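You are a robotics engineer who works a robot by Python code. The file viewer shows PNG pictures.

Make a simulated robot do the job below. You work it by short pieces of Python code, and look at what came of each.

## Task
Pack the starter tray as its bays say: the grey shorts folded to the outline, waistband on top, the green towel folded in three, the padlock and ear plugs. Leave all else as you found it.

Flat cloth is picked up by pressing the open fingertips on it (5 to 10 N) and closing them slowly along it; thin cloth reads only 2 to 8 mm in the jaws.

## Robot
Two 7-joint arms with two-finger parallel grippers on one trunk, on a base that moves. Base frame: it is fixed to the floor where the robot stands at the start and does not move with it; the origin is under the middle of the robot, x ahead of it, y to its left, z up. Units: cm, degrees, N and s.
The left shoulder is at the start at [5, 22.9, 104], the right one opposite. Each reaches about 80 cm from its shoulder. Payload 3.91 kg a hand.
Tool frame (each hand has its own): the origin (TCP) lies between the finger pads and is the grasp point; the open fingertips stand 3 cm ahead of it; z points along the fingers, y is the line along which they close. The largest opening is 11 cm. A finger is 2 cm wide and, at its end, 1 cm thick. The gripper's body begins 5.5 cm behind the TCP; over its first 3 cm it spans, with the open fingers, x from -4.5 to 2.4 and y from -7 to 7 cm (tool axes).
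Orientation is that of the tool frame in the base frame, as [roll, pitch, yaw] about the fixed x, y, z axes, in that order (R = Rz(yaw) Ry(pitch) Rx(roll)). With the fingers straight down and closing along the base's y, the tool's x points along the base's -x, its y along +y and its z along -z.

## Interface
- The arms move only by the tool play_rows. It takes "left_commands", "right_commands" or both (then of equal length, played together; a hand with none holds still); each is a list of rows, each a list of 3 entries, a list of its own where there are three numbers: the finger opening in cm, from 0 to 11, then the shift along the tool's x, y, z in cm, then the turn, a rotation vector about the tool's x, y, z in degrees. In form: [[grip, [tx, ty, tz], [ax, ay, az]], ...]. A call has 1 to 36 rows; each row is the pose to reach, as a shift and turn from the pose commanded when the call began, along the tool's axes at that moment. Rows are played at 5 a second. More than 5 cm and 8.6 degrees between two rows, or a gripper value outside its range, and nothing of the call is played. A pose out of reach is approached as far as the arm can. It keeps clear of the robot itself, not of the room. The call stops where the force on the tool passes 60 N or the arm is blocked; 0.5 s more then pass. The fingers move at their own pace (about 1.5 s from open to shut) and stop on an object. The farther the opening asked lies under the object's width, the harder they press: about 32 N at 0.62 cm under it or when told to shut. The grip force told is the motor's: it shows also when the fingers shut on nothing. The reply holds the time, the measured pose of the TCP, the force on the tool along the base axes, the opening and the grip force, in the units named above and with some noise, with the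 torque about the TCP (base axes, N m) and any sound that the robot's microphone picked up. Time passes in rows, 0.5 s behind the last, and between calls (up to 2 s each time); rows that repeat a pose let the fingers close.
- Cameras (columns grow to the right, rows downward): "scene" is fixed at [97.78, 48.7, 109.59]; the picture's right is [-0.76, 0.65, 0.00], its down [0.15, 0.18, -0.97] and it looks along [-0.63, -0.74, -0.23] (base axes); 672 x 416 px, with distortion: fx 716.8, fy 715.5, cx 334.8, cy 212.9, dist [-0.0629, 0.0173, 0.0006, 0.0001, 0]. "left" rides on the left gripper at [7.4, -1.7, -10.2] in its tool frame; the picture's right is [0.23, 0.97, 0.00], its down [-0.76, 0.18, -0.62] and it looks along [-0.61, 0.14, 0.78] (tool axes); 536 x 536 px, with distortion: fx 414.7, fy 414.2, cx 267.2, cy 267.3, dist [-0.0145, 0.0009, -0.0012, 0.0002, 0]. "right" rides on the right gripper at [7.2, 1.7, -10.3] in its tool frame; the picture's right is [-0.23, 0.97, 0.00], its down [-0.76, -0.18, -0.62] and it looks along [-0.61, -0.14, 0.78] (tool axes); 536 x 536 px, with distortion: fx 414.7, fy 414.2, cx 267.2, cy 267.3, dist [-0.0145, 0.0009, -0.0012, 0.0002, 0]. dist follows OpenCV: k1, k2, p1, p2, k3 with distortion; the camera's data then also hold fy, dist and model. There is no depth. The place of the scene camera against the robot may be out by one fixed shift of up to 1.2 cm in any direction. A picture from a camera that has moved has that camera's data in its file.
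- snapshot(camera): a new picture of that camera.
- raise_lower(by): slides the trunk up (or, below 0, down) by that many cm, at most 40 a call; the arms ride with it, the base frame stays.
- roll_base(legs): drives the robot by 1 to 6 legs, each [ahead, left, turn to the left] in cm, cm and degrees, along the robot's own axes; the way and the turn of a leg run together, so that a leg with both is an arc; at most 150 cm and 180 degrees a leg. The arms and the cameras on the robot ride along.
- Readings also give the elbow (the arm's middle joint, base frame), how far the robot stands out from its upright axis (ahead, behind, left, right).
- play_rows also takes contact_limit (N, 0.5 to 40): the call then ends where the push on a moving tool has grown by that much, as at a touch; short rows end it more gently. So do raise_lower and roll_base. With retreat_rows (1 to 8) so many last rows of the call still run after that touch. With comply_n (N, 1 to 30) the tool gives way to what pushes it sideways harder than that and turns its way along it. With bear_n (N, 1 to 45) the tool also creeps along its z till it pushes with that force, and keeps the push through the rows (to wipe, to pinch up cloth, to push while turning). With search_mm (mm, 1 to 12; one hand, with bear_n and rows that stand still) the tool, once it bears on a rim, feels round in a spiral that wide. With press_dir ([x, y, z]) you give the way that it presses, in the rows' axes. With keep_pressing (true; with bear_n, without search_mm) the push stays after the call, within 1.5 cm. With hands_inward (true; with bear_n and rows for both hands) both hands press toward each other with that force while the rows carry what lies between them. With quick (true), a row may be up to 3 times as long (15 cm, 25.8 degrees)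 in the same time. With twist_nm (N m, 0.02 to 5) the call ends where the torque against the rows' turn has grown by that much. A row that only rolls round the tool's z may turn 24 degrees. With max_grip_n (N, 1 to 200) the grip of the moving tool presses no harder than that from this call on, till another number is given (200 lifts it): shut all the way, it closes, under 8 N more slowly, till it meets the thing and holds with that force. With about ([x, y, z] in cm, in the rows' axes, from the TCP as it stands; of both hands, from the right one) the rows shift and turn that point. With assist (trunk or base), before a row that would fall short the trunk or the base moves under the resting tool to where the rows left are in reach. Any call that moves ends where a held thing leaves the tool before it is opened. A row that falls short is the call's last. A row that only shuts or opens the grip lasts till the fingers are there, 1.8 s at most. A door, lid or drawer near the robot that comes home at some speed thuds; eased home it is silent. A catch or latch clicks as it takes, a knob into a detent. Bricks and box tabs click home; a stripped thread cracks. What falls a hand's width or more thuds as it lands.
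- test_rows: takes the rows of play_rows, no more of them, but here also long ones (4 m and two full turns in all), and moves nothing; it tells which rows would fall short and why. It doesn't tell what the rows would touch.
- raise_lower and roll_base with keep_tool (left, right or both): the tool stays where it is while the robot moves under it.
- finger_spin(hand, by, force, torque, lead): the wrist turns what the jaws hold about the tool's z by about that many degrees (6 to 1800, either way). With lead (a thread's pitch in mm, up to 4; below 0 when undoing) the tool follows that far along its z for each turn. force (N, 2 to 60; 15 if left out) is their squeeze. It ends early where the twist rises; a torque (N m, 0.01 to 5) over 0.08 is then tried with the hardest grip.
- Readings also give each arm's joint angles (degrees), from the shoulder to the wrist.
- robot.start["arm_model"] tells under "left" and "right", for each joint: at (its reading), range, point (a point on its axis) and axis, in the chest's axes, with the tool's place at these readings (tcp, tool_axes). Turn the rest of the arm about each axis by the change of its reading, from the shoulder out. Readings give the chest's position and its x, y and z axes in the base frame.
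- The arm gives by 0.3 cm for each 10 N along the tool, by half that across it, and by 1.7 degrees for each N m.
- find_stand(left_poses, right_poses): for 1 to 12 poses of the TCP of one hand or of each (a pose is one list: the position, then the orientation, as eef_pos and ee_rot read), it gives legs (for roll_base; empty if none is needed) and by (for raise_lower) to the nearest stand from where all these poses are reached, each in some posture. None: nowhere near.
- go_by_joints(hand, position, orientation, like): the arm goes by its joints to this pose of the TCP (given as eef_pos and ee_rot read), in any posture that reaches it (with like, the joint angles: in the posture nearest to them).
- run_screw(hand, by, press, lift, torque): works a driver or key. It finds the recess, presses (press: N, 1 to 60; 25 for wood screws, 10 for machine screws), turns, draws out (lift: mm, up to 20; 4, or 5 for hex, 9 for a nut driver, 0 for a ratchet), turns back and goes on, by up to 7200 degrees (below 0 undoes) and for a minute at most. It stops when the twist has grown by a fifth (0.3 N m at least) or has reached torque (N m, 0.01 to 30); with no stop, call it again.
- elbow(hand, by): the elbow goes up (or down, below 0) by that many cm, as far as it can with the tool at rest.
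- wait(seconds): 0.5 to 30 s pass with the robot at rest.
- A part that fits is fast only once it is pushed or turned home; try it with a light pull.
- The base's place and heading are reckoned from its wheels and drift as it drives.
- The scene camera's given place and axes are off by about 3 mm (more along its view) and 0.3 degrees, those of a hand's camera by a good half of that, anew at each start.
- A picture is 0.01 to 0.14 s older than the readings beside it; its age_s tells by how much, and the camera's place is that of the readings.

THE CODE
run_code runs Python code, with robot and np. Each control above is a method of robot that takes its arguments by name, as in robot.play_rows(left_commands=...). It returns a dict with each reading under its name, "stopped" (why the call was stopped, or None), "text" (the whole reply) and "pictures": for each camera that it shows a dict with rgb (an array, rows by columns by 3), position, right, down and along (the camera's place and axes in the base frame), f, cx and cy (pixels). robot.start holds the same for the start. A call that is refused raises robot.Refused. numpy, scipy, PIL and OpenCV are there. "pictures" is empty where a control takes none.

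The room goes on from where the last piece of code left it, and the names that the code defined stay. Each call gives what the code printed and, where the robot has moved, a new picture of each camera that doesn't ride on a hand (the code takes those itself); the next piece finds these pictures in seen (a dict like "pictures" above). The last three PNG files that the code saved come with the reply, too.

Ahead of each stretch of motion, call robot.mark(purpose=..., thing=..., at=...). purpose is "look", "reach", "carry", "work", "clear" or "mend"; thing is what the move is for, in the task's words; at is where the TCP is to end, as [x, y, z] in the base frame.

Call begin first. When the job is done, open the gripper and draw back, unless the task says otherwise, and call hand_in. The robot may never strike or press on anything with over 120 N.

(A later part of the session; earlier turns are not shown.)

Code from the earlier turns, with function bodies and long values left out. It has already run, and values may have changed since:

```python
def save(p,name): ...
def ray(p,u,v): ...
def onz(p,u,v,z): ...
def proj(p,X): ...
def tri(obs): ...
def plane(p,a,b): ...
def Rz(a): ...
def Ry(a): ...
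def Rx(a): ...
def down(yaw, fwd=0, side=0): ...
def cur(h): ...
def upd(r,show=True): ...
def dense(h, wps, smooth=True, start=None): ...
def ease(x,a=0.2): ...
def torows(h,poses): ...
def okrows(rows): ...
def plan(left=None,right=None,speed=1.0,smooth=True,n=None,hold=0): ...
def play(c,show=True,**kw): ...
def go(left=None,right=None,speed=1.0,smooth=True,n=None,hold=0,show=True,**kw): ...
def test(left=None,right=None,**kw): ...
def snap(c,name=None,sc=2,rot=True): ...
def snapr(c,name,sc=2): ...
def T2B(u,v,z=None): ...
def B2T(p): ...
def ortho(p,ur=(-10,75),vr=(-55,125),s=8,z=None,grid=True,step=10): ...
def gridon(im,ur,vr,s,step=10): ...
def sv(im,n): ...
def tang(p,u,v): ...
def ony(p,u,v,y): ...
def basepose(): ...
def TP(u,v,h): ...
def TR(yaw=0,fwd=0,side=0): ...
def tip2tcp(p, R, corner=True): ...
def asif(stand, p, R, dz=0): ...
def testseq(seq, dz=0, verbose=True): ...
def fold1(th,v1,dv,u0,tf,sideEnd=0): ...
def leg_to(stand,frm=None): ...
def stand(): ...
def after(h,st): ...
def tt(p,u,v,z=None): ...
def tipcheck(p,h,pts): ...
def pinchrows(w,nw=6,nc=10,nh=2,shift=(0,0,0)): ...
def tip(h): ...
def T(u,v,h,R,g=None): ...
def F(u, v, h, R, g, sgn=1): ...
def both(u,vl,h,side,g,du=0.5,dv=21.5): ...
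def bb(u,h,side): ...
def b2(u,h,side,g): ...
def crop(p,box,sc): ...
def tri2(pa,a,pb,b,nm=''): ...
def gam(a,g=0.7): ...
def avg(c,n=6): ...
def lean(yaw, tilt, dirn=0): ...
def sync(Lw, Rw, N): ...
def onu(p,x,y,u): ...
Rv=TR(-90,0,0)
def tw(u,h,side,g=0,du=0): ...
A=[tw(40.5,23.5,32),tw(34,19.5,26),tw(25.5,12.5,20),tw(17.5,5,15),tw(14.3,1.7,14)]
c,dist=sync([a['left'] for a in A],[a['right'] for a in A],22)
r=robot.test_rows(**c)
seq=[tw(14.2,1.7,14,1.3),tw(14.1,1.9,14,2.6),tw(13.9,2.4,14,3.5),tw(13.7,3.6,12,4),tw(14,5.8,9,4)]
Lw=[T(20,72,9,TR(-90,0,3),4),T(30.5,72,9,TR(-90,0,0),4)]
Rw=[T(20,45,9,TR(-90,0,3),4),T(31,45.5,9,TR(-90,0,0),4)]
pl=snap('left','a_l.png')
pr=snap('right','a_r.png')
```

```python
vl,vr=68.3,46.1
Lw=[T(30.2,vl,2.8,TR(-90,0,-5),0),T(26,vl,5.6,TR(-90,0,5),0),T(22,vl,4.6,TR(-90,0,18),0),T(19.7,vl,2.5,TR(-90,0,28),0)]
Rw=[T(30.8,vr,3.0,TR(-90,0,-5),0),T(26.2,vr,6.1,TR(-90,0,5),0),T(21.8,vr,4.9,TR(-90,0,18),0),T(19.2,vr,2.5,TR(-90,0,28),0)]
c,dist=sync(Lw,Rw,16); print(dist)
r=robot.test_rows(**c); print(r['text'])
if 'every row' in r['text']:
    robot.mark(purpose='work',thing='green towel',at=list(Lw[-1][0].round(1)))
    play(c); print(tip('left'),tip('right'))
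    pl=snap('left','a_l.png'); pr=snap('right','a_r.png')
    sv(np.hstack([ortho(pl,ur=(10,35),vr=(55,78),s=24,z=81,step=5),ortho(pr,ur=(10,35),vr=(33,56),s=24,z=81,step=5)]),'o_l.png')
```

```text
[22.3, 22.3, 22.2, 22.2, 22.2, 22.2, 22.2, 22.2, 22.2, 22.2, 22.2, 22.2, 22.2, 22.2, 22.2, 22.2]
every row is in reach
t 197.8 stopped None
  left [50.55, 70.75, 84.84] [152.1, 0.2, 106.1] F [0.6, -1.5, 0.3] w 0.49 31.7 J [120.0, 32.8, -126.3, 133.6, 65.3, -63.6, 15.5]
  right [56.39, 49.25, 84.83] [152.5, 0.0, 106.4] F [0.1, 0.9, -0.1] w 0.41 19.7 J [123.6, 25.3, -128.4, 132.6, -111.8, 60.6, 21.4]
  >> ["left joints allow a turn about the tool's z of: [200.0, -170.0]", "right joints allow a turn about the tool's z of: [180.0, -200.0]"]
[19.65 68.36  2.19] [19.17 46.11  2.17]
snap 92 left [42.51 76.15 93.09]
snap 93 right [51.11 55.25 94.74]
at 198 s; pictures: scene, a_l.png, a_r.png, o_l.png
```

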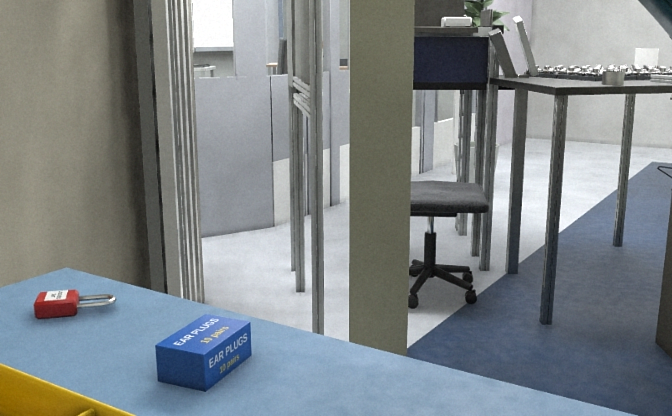

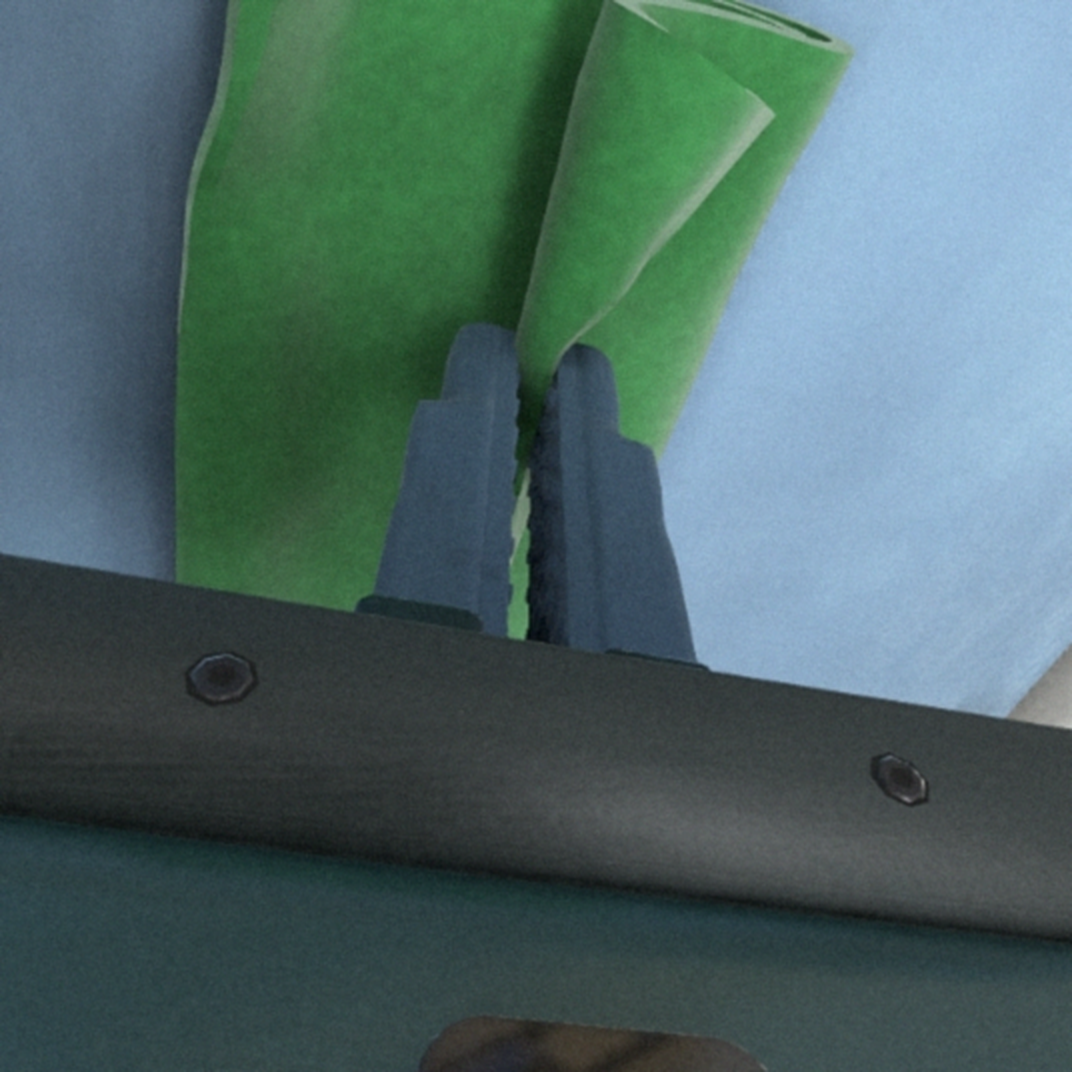

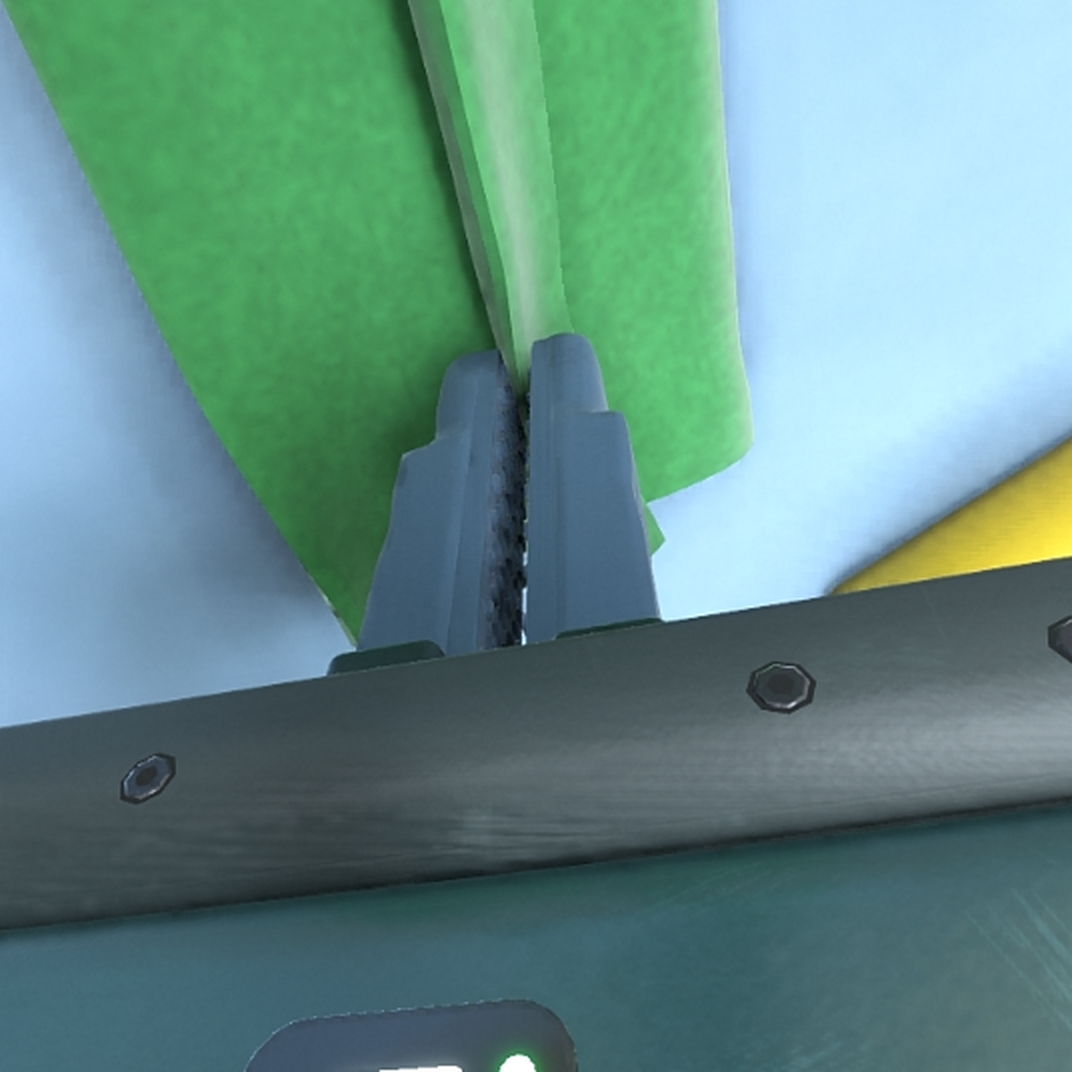

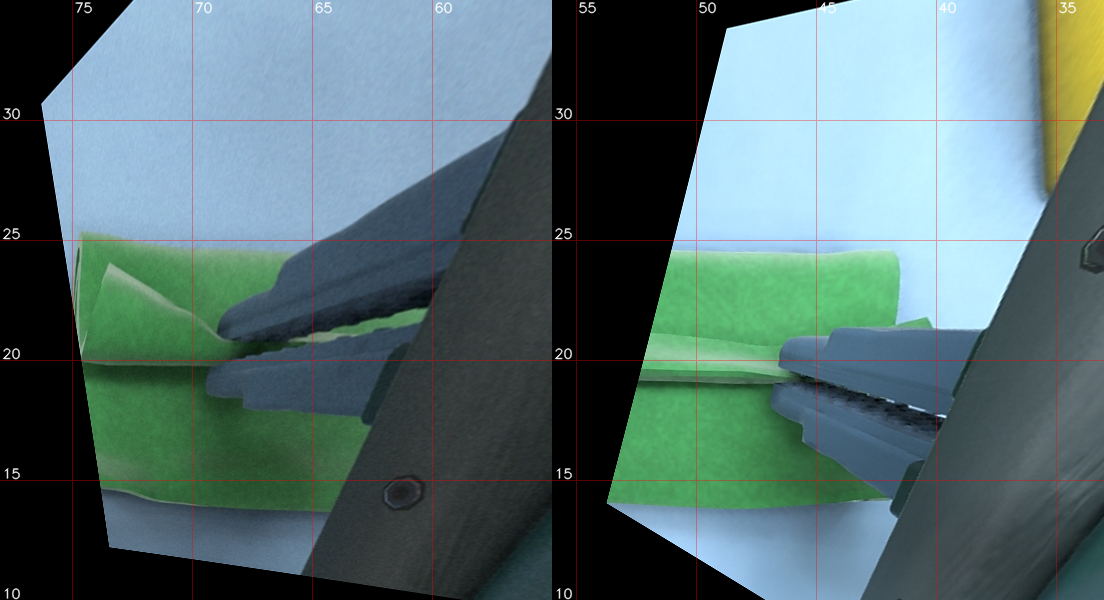

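```python
def pair(ul,ur,h,side,g): return {'left':T(ul,vl,h,TR(-90,0,side),g),'right':T(ur,vr,h,TR(-90,0,side),g)}
seq=[pair(19.6,19.1,2.7,26,1.3),pair(19.5,19.0,3.0,22,2.8),pair(19.4,18.9,3.0,17,4.3),pair(19.3,18.8,2.9,12,5.6),pair(19.3,18.8,2.8,9,6)]
robot.mark(purpose='clear',thing='green towel',at=list(seq[-1]['left'][0].round(1)))
play({h+'_commands':torows(h,[s[h] for s in seq]) for h in ('left','right')},show=False)
pl=snap('left','a_l.png'); pr=snap('right','a_r.png')
sv(np.hstack([ortho(pl,ur=(10,35),vr=(55,78),s=24,z=81.3,step=5),ortho(pr,ur=(10,35),vr=(33,56),s=24,z=81.3,step=5)]),'o_l.png')
```

```text
snap 94 left [45.94 77.   95.67]
snap 95 right [54.88 56.36 96.19]
at 199 s; pictures: scene, a_l.png, a_r.png, o_l.png
```

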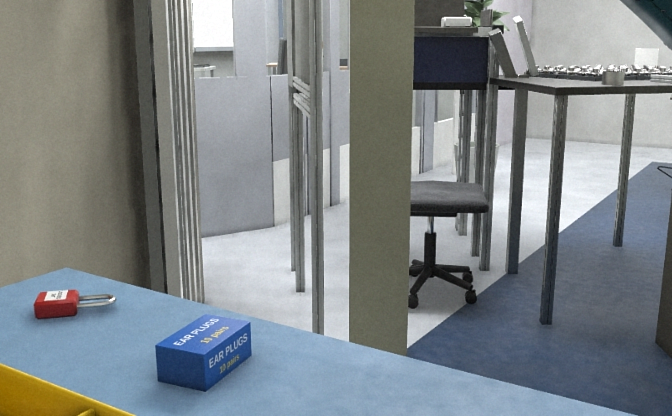

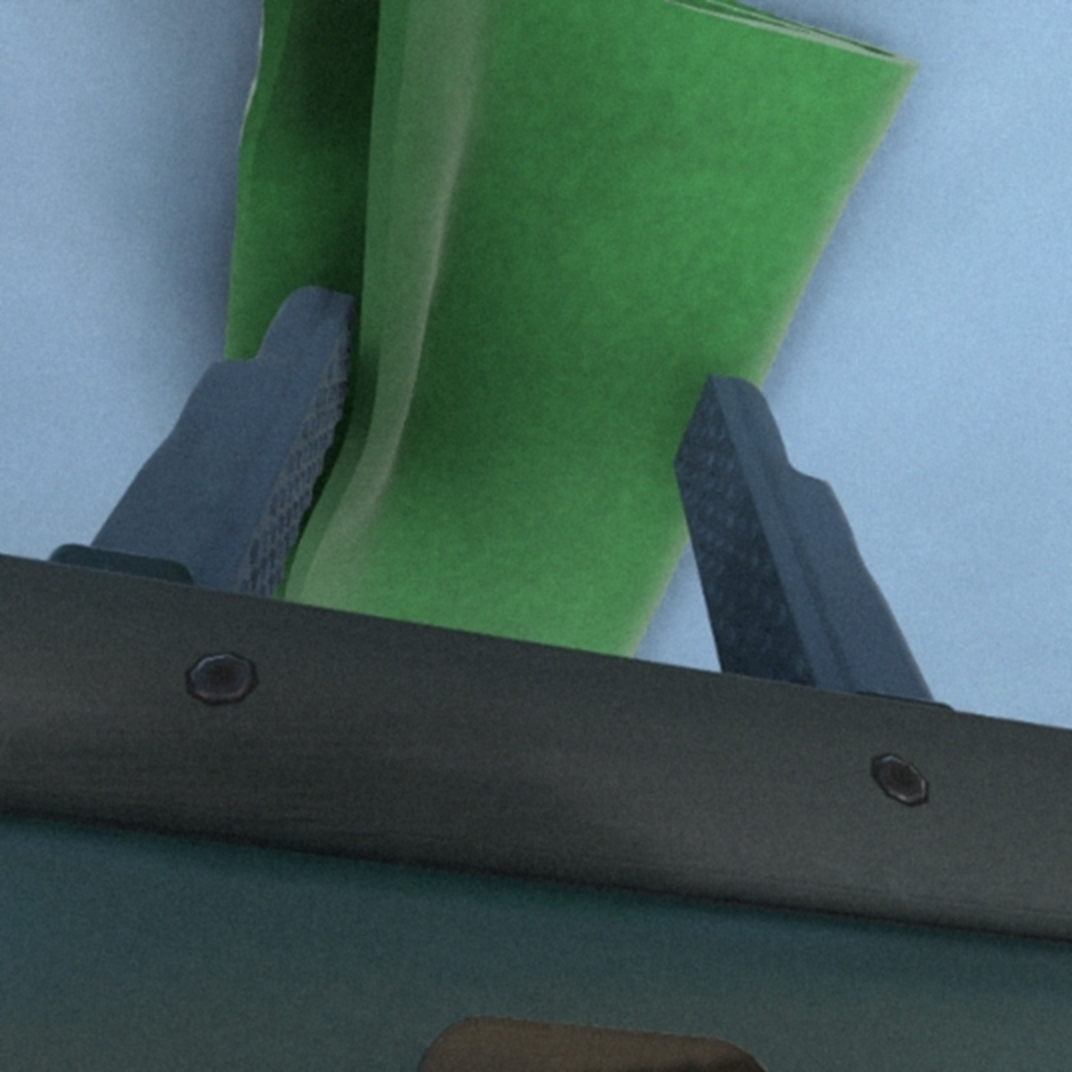

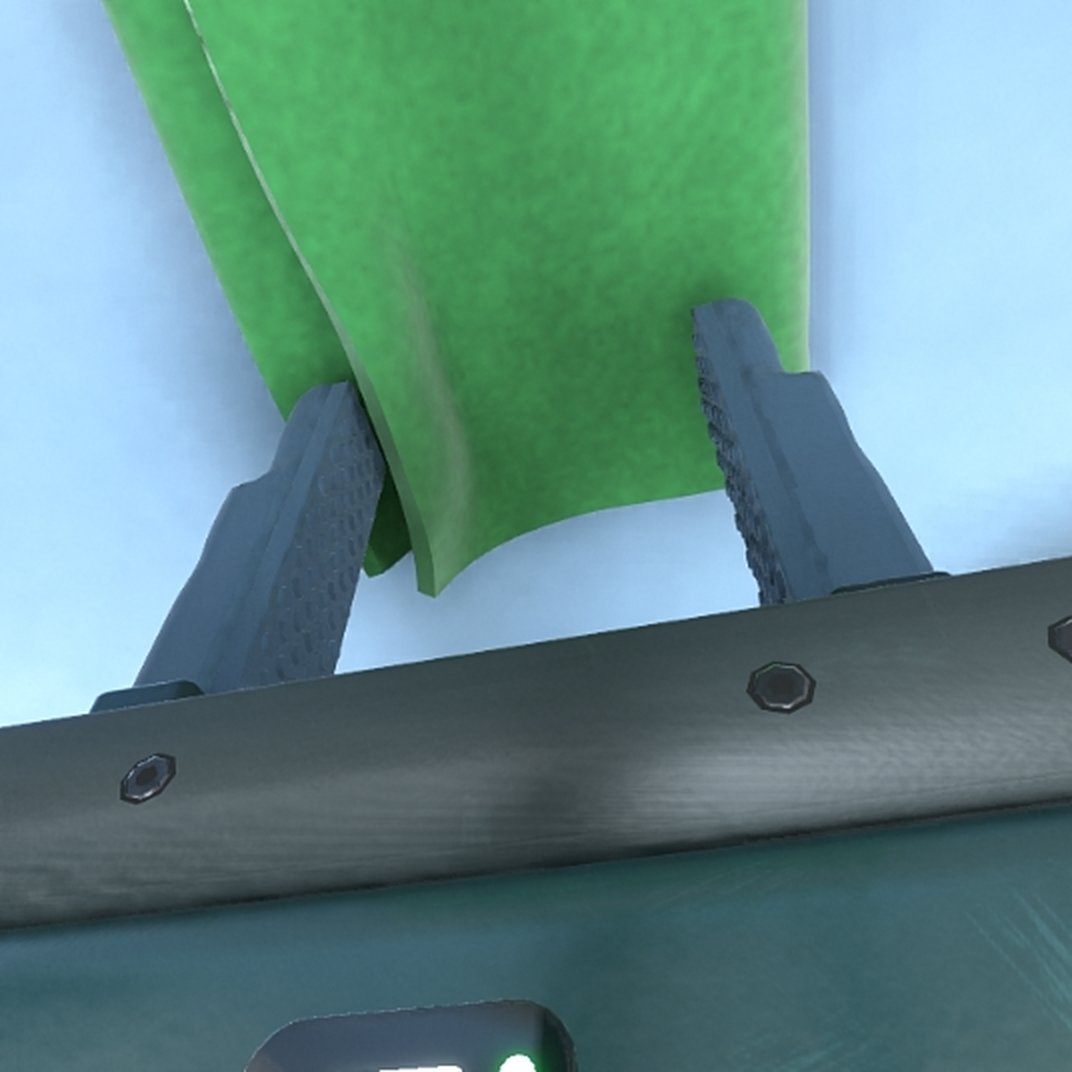

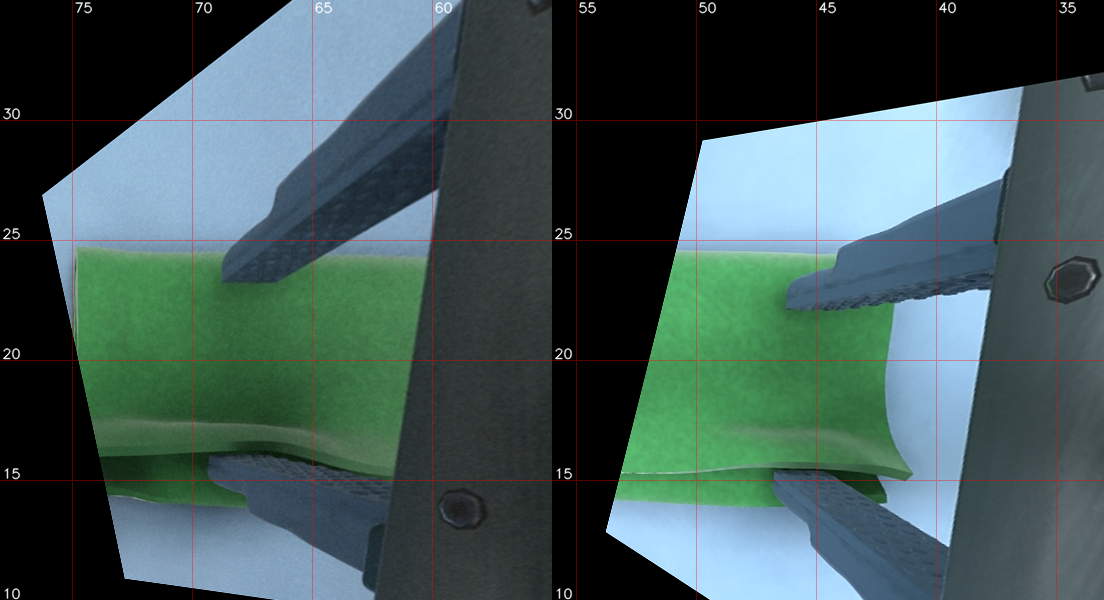

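```python
def bay(h,ln,lf,g,un=36.3,sep=23,vc=-13.0): 
    return {'left':T(un+sep,vc+0.4,h,TR(-178,-lf),g),'right':T(un,vc-0.4,h,TR(-178,-ln),g)}
def pick(h,ln,lf,g): return {'left':T(19.2,70.2,h,TR(-90,-lf),g),'right':T(19.2,47.2,h,TR(-90,-ln),g)}
s=stand()
def mid(st,ln,lf,h=10):
    c=np.array([34,-14]); a=np.radians(22); d=np.array([np.cos(a),np.sin(a)])*11.5
    return {'left':T(*(c+d),h,TR(-158,-lf),0),'right':T(*(c-d),h,TR(-158,-ln),0)}
for th,v0,ln,lf in [(-45,11,30,35),(-40,8,30,35),(-50,12,33,33),(-45,6,30,30),(-45,15,35,40)]:
    st=(-20,v0,th)
    seq=[(s,pick(6,ln,lf,5)),(s,pick(0.5,ln,lf,5)),(s,pick(10,ln,lf,0)),(st,mid(st,ln,lf)),(st,bay(9,ln,lf,0)),(st,bay(0.6,ln,lf,0)),(st,bay(0.6,ln,lf,5)),(st,bay(8,ln,lf,5))]
    print(th,v0,ln,lf,testseq(seq)[:500],'\n')
```

```text
-45 11 30 35 every row is in reach 

-40 8 30 35 every row is in reach 

-50 12 33 33 right hand would fall short: row 6, 7 (row 6: joint 2 at its end (1 is at the shoulder); short by 2.1 cm and 0.0 degrees; another posture of the arm reaches the last pose; with assist the robot looks for a place from which the rows are in reach) 

-45 6 30 30 every row is in reach 

-45 15 35 40 every row is in reach
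at 199 s; pictures: scene
```

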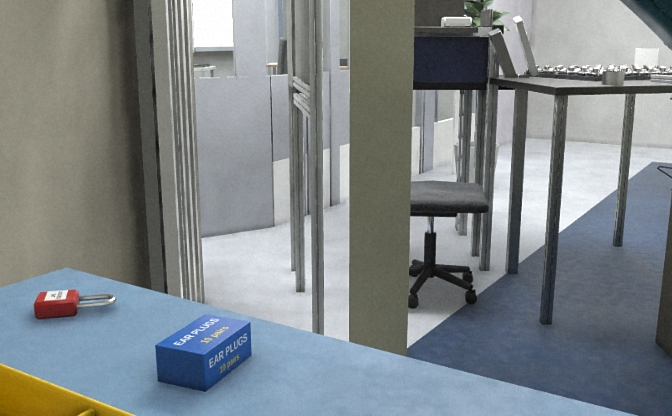

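```python
ln,lf=30,32
b=pick(7,ln,lf,4.6)
Lw=[T(17,68.3,3.3,TR(-90,0,3),6),T(16,68.8,7,TR(-90,-10,0),5.5),b['left']]
Rw=[T(16.6,46.1,3.3,TR(-90,0,3),6),T(16,46.4,7,TR(-90,-10,0),5.5),b['right']]
c,dist=sync(Lw,Rw,11)
r=robot.test_rows(**c); print(r['text'])
if 'every row' in r['text']:
    robot.mark(purpose='reach',thing='green towel',at=list(Lw[-1][0].round(1)))
    play(c); print(tip('left'),tip('right'))
    pl=snap('left','a_l.png'); pr=snap('right','a_r.png')
    sv(np.hstack([ortho(pl,ur=(8,30),vr=(58,84),s=24,z=81.1,step=2),ortho(pr,ur=(8,30),vr=(36,62),s=24,z=81.1,step=2)]),'o_l.png')
```

```text
every row is in reach
t 201.8 stopped None
  left [51.41, 71.22, 89.51] [-180.0, -31.9, 106.4] F [-0.1, -0.4, 0.2] w 4.64 0.0 J [122.9, 11.1, -124.4, 103.5, 111.2, -90.8, -13.9]
  right [57.86, 49.23, 89.56] [179.5, -29.9, 106.7] F [-0.2, 0.3, 0.6] w 4.67 0.1 J [114.1, 49.6, -115.0, 117.2, -62.6, 51.5, -34.2]
  >> ["left joints allow a turn about the tool's z of: [160.0, -200.0]", "right joints allow a turn about the tool's z of: [230.0, -140.0]"]
[19.21 70.17  6.96] [19.2  47.17  6.96]
snap 96 left [ 49.59  71.59 102.14]
snap 97 right [ 58.99  50.71 102.12]
at 202 s; pictures: scene, a_l.png, a_r.png, o_l.png
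```

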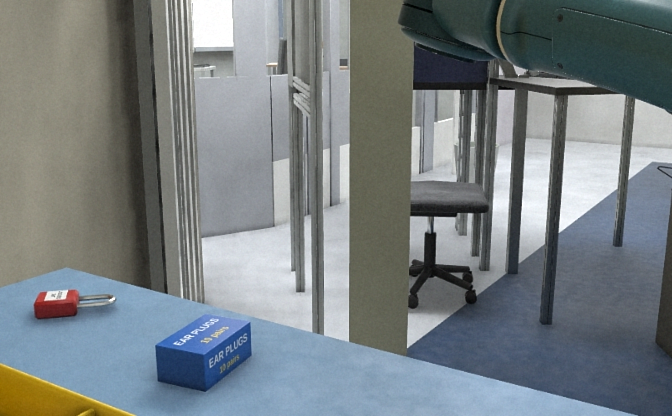

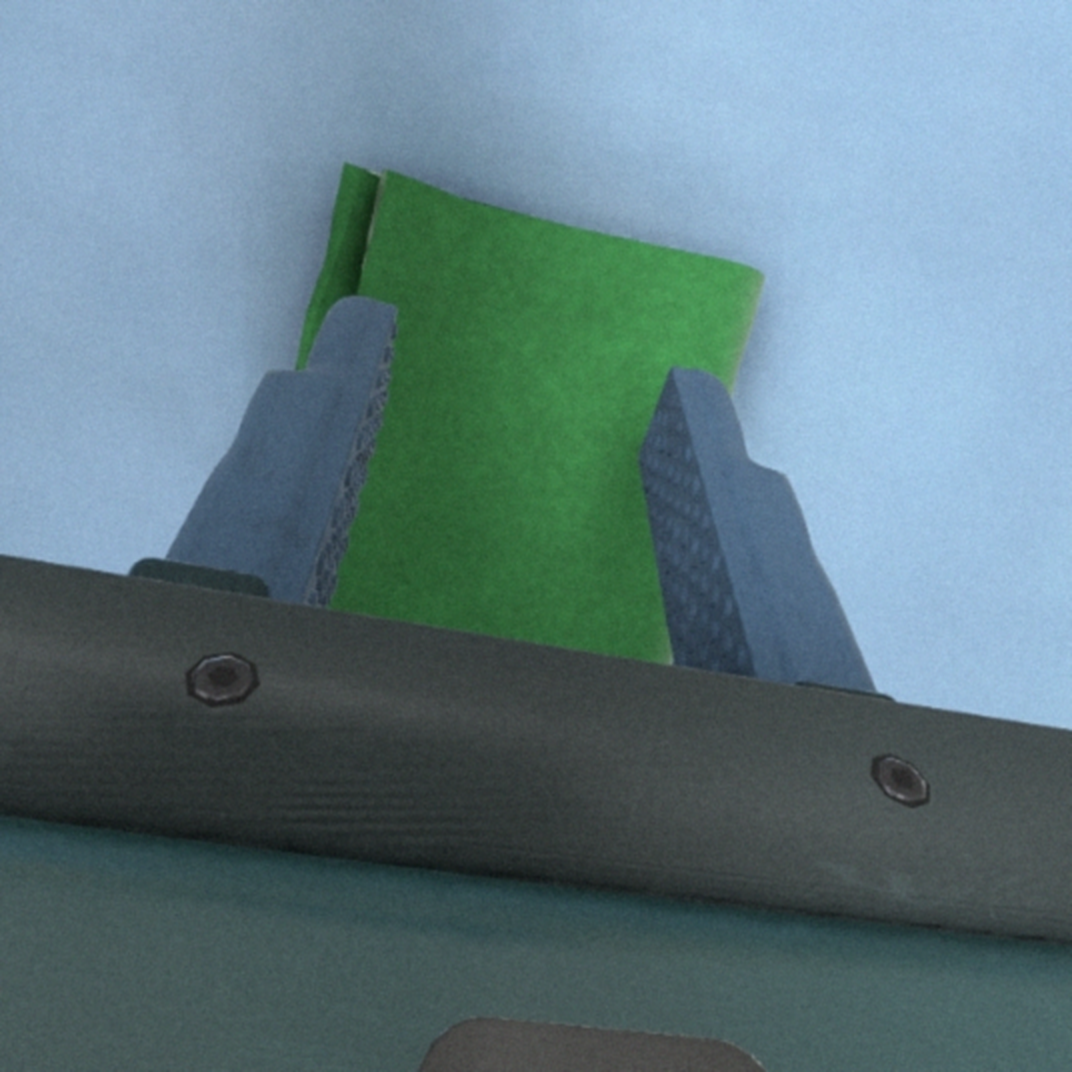

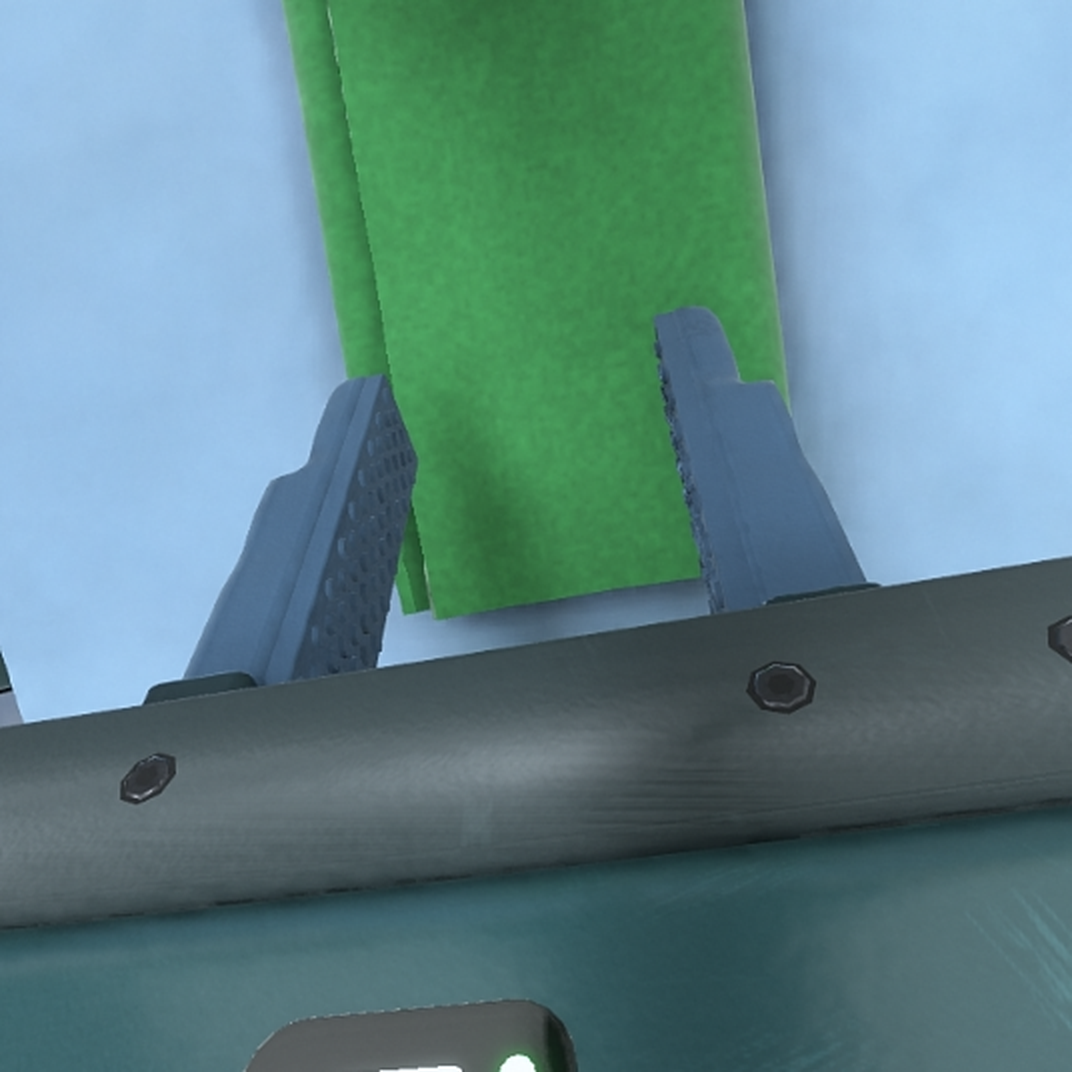

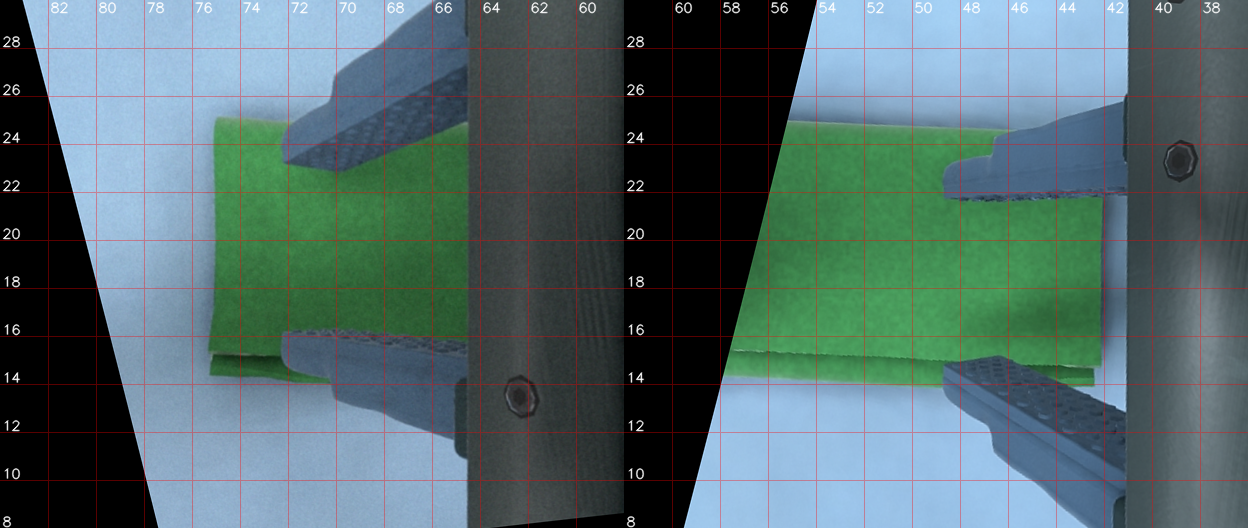

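```python
import inspect
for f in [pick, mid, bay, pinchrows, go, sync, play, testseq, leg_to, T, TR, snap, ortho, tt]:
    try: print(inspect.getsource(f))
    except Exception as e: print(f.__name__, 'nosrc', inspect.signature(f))
print(stand(), tip('left'), tip('right'))
snap('scene','s0'); snap('left','l0'); snap('right','r0')
```

```text
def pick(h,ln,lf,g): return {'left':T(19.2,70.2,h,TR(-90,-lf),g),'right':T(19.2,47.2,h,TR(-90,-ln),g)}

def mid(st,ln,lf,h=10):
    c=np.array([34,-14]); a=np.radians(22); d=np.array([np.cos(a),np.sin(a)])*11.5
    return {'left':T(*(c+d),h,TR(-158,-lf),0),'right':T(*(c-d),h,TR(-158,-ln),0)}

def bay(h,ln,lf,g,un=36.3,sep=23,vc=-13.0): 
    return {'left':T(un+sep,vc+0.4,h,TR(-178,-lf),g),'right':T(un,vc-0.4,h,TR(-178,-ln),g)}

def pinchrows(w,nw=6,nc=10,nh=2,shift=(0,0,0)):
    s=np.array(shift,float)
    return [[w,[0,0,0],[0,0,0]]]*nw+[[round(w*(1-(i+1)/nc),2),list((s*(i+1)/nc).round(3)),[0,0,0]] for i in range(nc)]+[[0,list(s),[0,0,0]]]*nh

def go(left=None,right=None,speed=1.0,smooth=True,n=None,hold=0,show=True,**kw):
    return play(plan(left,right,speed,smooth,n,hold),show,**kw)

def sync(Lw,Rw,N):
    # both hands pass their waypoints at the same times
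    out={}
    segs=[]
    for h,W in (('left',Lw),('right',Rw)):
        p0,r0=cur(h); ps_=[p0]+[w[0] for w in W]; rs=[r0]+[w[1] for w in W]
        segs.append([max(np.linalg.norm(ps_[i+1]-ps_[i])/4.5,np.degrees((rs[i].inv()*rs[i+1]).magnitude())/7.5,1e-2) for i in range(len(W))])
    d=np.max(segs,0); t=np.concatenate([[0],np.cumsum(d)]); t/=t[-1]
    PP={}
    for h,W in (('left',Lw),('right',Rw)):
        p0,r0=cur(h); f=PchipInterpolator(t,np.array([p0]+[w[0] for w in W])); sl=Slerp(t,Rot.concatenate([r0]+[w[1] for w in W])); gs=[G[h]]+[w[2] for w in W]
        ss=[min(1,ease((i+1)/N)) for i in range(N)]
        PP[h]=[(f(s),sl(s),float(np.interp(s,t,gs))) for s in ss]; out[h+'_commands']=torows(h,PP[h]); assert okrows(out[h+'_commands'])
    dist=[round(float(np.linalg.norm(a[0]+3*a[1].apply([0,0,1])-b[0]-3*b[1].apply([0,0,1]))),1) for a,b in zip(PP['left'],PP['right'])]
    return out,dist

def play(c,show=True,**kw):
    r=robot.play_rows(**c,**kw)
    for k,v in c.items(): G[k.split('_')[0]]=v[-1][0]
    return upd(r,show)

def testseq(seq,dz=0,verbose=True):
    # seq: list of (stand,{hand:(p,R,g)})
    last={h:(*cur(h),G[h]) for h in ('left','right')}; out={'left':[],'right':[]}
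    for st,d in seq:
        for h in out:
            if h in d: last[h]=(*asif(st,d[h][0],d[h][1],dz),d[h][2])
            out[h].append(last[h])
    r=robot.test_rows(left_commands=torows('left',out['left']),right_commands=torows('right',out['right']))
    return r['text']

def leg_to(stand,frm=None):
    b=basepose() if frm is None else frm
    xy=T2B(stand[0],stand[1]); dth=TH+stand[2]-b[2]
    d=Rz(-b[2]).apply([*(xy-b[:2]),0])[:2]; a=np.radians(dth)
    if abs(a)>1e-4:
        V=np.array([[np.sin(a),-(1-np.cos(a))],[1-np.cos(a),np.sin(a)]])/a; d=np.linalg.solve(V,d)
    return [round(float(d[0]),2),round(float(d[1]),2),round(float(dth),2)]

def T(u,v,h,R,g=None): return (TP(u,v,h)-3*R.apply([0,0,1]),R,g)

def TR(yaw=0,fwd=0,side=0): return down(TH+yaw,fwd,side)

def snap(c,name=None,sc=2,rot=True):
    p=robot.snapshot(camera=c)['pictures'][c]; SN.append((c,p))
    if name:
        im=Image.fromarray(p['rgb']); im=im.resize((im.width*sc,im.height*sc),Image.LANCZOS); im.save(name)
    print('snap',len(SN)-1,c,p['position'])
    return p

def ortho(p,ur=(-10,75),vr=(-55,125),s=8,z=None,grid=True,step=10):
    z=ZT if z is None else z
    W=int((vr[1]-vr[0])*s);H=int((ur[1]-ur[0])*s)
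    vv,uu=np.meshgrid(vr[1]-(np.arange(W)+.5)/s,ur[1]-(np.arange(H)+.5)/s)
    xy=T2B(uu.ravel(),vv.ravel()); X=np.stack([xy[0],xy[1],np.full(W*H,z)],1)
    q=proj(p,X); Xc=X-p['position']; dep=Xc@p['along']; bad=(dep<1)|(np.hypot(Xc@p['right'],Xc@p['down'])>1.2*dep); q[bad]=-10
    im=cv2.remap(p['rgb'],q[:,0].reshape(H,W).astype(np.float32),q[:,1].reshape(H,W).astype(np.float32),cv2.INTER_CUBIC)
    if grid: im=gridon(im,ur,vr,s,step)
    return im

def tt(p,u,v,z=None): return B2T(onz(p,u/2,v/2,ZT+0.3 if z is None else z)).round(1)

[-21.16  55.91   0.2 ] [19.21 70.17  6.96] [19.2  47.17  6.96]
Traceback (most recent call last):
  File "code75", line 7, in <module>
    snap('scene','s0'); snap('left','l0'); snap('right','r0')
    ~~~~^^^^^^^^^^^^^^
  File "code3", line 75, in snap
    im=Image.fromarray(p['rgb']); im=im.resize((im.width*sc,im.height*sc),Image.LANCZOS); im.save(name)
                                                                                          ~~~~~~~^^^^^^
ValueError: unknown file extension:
at 202 s; pictures: none, as the robot has not moved
```

```python
ps=snap('scene','s0.png'); pl=snap('left','l0.png'); pr=snap('right','r0.png')
```

```text
snap 99 scene [ 97.77  48.7  109.59]
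snap 100 left [ 49.59  71.59 102.14]
snap 101 right [ 58.99  50.71 102.12]
at 202 s; pictures: s0.png, l0.png, r0.png
```

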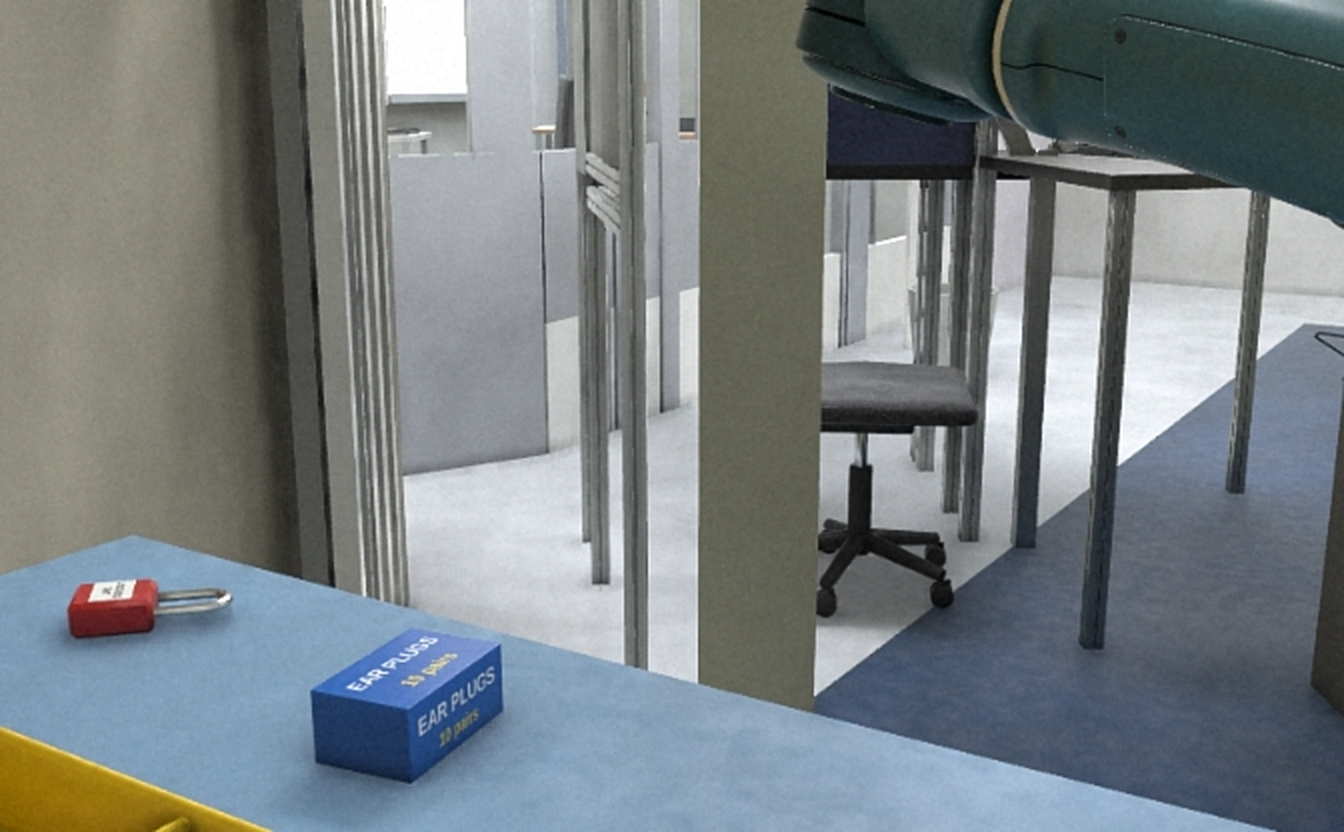

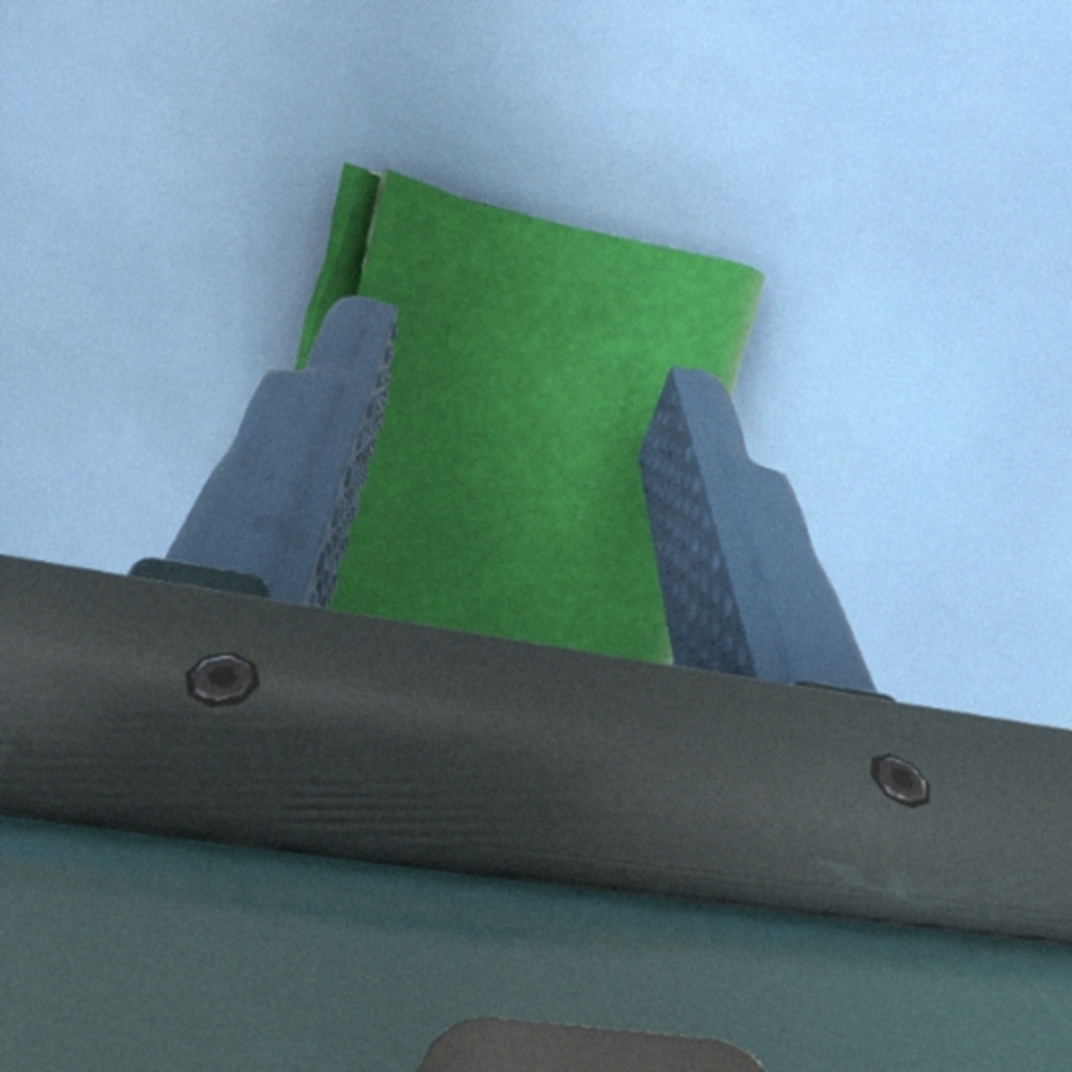

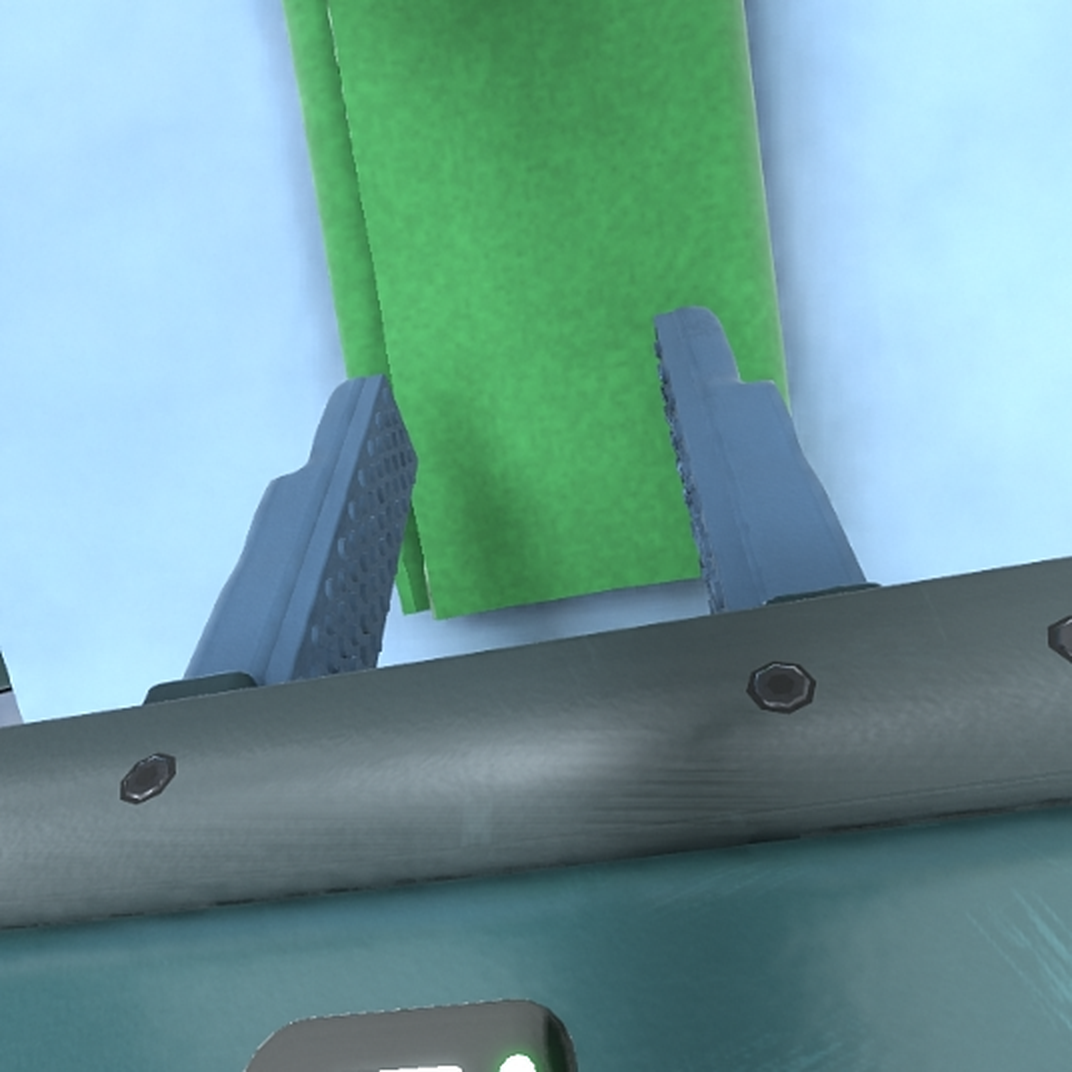

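```python
ln,lf=30,32
Lp=T(19.5,70.4,1.6,TR(-90,-lf),4.6); Rp=T(19.4,47.4,1.6,TR(-90,-ln),4.6)
robot.mark(purpose='reach',thing='green towel',at=[float(x) for x in Rp[0]])
r=go([Lp],[Rp],n=5)
r=play({'left_commands':pinchrows(4.6,5,11,2),'right_commands':pinchrows(4.6,5,11,2)},bear_n=7.5)
print(r['text'])
print(tip('left'),tip('right'))
pl=snap('left','l0.png'); pr=snap('right','r0.png')
```

```text
t 203.2 stopped None
  left [51.61, 71.54, 84.19] [180.0, -32.0, 106.4] F [-0.5, -0.2, 0.8] w 4.64 0.1 J [116.4, 9.7, -127.4, 102.8, 106.0, -86.7, -10.9]
  right [57.98, 49.53, 84.16] [-179.7, -30.0, 106.3] F [0.2, 0.5, 0.9] w 4.67 0.0 J [107.4, 48.0, -117.7, 115.9, -67.9, 45.9, -34.8]
  >> ["left joints allow a turn about the tool's z of: [160.0, -190.0]", "right joints allow a turn about the tool's z of: [230.0, -140.0]"]
t 208.2 stopped None
  left [51.49, 71.9, 83.75] [179.3, -32.0, 106.8] F [1.1, -1.0, 7.2] w 1.16 20.3 J [116.0, 10.2, -127.7, 103.4, 104.7, -86.2, -10.2]
  right [57.81, 50.16, 83.49] [180.0, -30.6, 106.1] F [0.2, 0.8, 10.1] w 1.09 32.2 J [106.2, 47.0, -117.9, 115.7, -69.3, 44.1, -33.5]
  >> ["left joints allow a turn about the tool's z of: [160.0, -190.0]", "right joints allow a turn about the tool's z of: [230.0, -140.0]"]
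time: 208.2
left_eef_pos: [51.49, 71.9, 83.75]
left_ee_rot: [179.3, -32.0, 106.8]
left_wrist_force: [1.1, -1.0, 7.2]
left_mean force: [0.07, -1.39, 6.43]
left_wrist_torque: [0.02, 0.0, -0.03]
left_width: 1.16
left_gripper_force: 20.3
left_joint angles: [116.0, 10.2, -127.7, 103.4, 104.7, -86.2, -10.2]
left_elbow: [40.4, 83.09, 116.5]
right_eef_pos: [57.81, 50.16, 83.49]
right_ee_rot: [180.0, -30.6, 106.1]
right_wrist_force: [0.2, 0.8, 10.1]
right_mean force: [0.06, 0.61, 6.66]
right_wrist_torque: [0.03, -0.01, -0.05]
right_width: 1.09
right_gripper_force: 32.2
right_joint angles: [106.2, 47.0, -117.9, 115.7, -69.3, 44.1, -33.5]
right_elbow: [54.69, 12.99, 109.42]
left joints allow a turn about the tool's z of: [160.0, -190.0]
right joints allow a turn about the tool's z of: [230.0, -140.0]
trunk travel left (down, up): [-26.1, 24.2]
robot x, y, heading: [16.27, 47.66, 16.6]
stands out: [46.0, 30.0, 33.0, 51.0]
chest position: [16.21, 47.79, 104.09]
chest axes: [[0.9579, 0.287, 0.001], [-0.287, 0.9579, 0.0001], [-0.001, -0.0004, 1.0]]
[19.5  70.81  1.21] [19.41 48.1   0.91]
snap 102 left [49.54 72.17 96.35]
snap 103 right [59.08 51.55 96.05]
at 208 s; pictures: scene, l0.png, r0.png
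```

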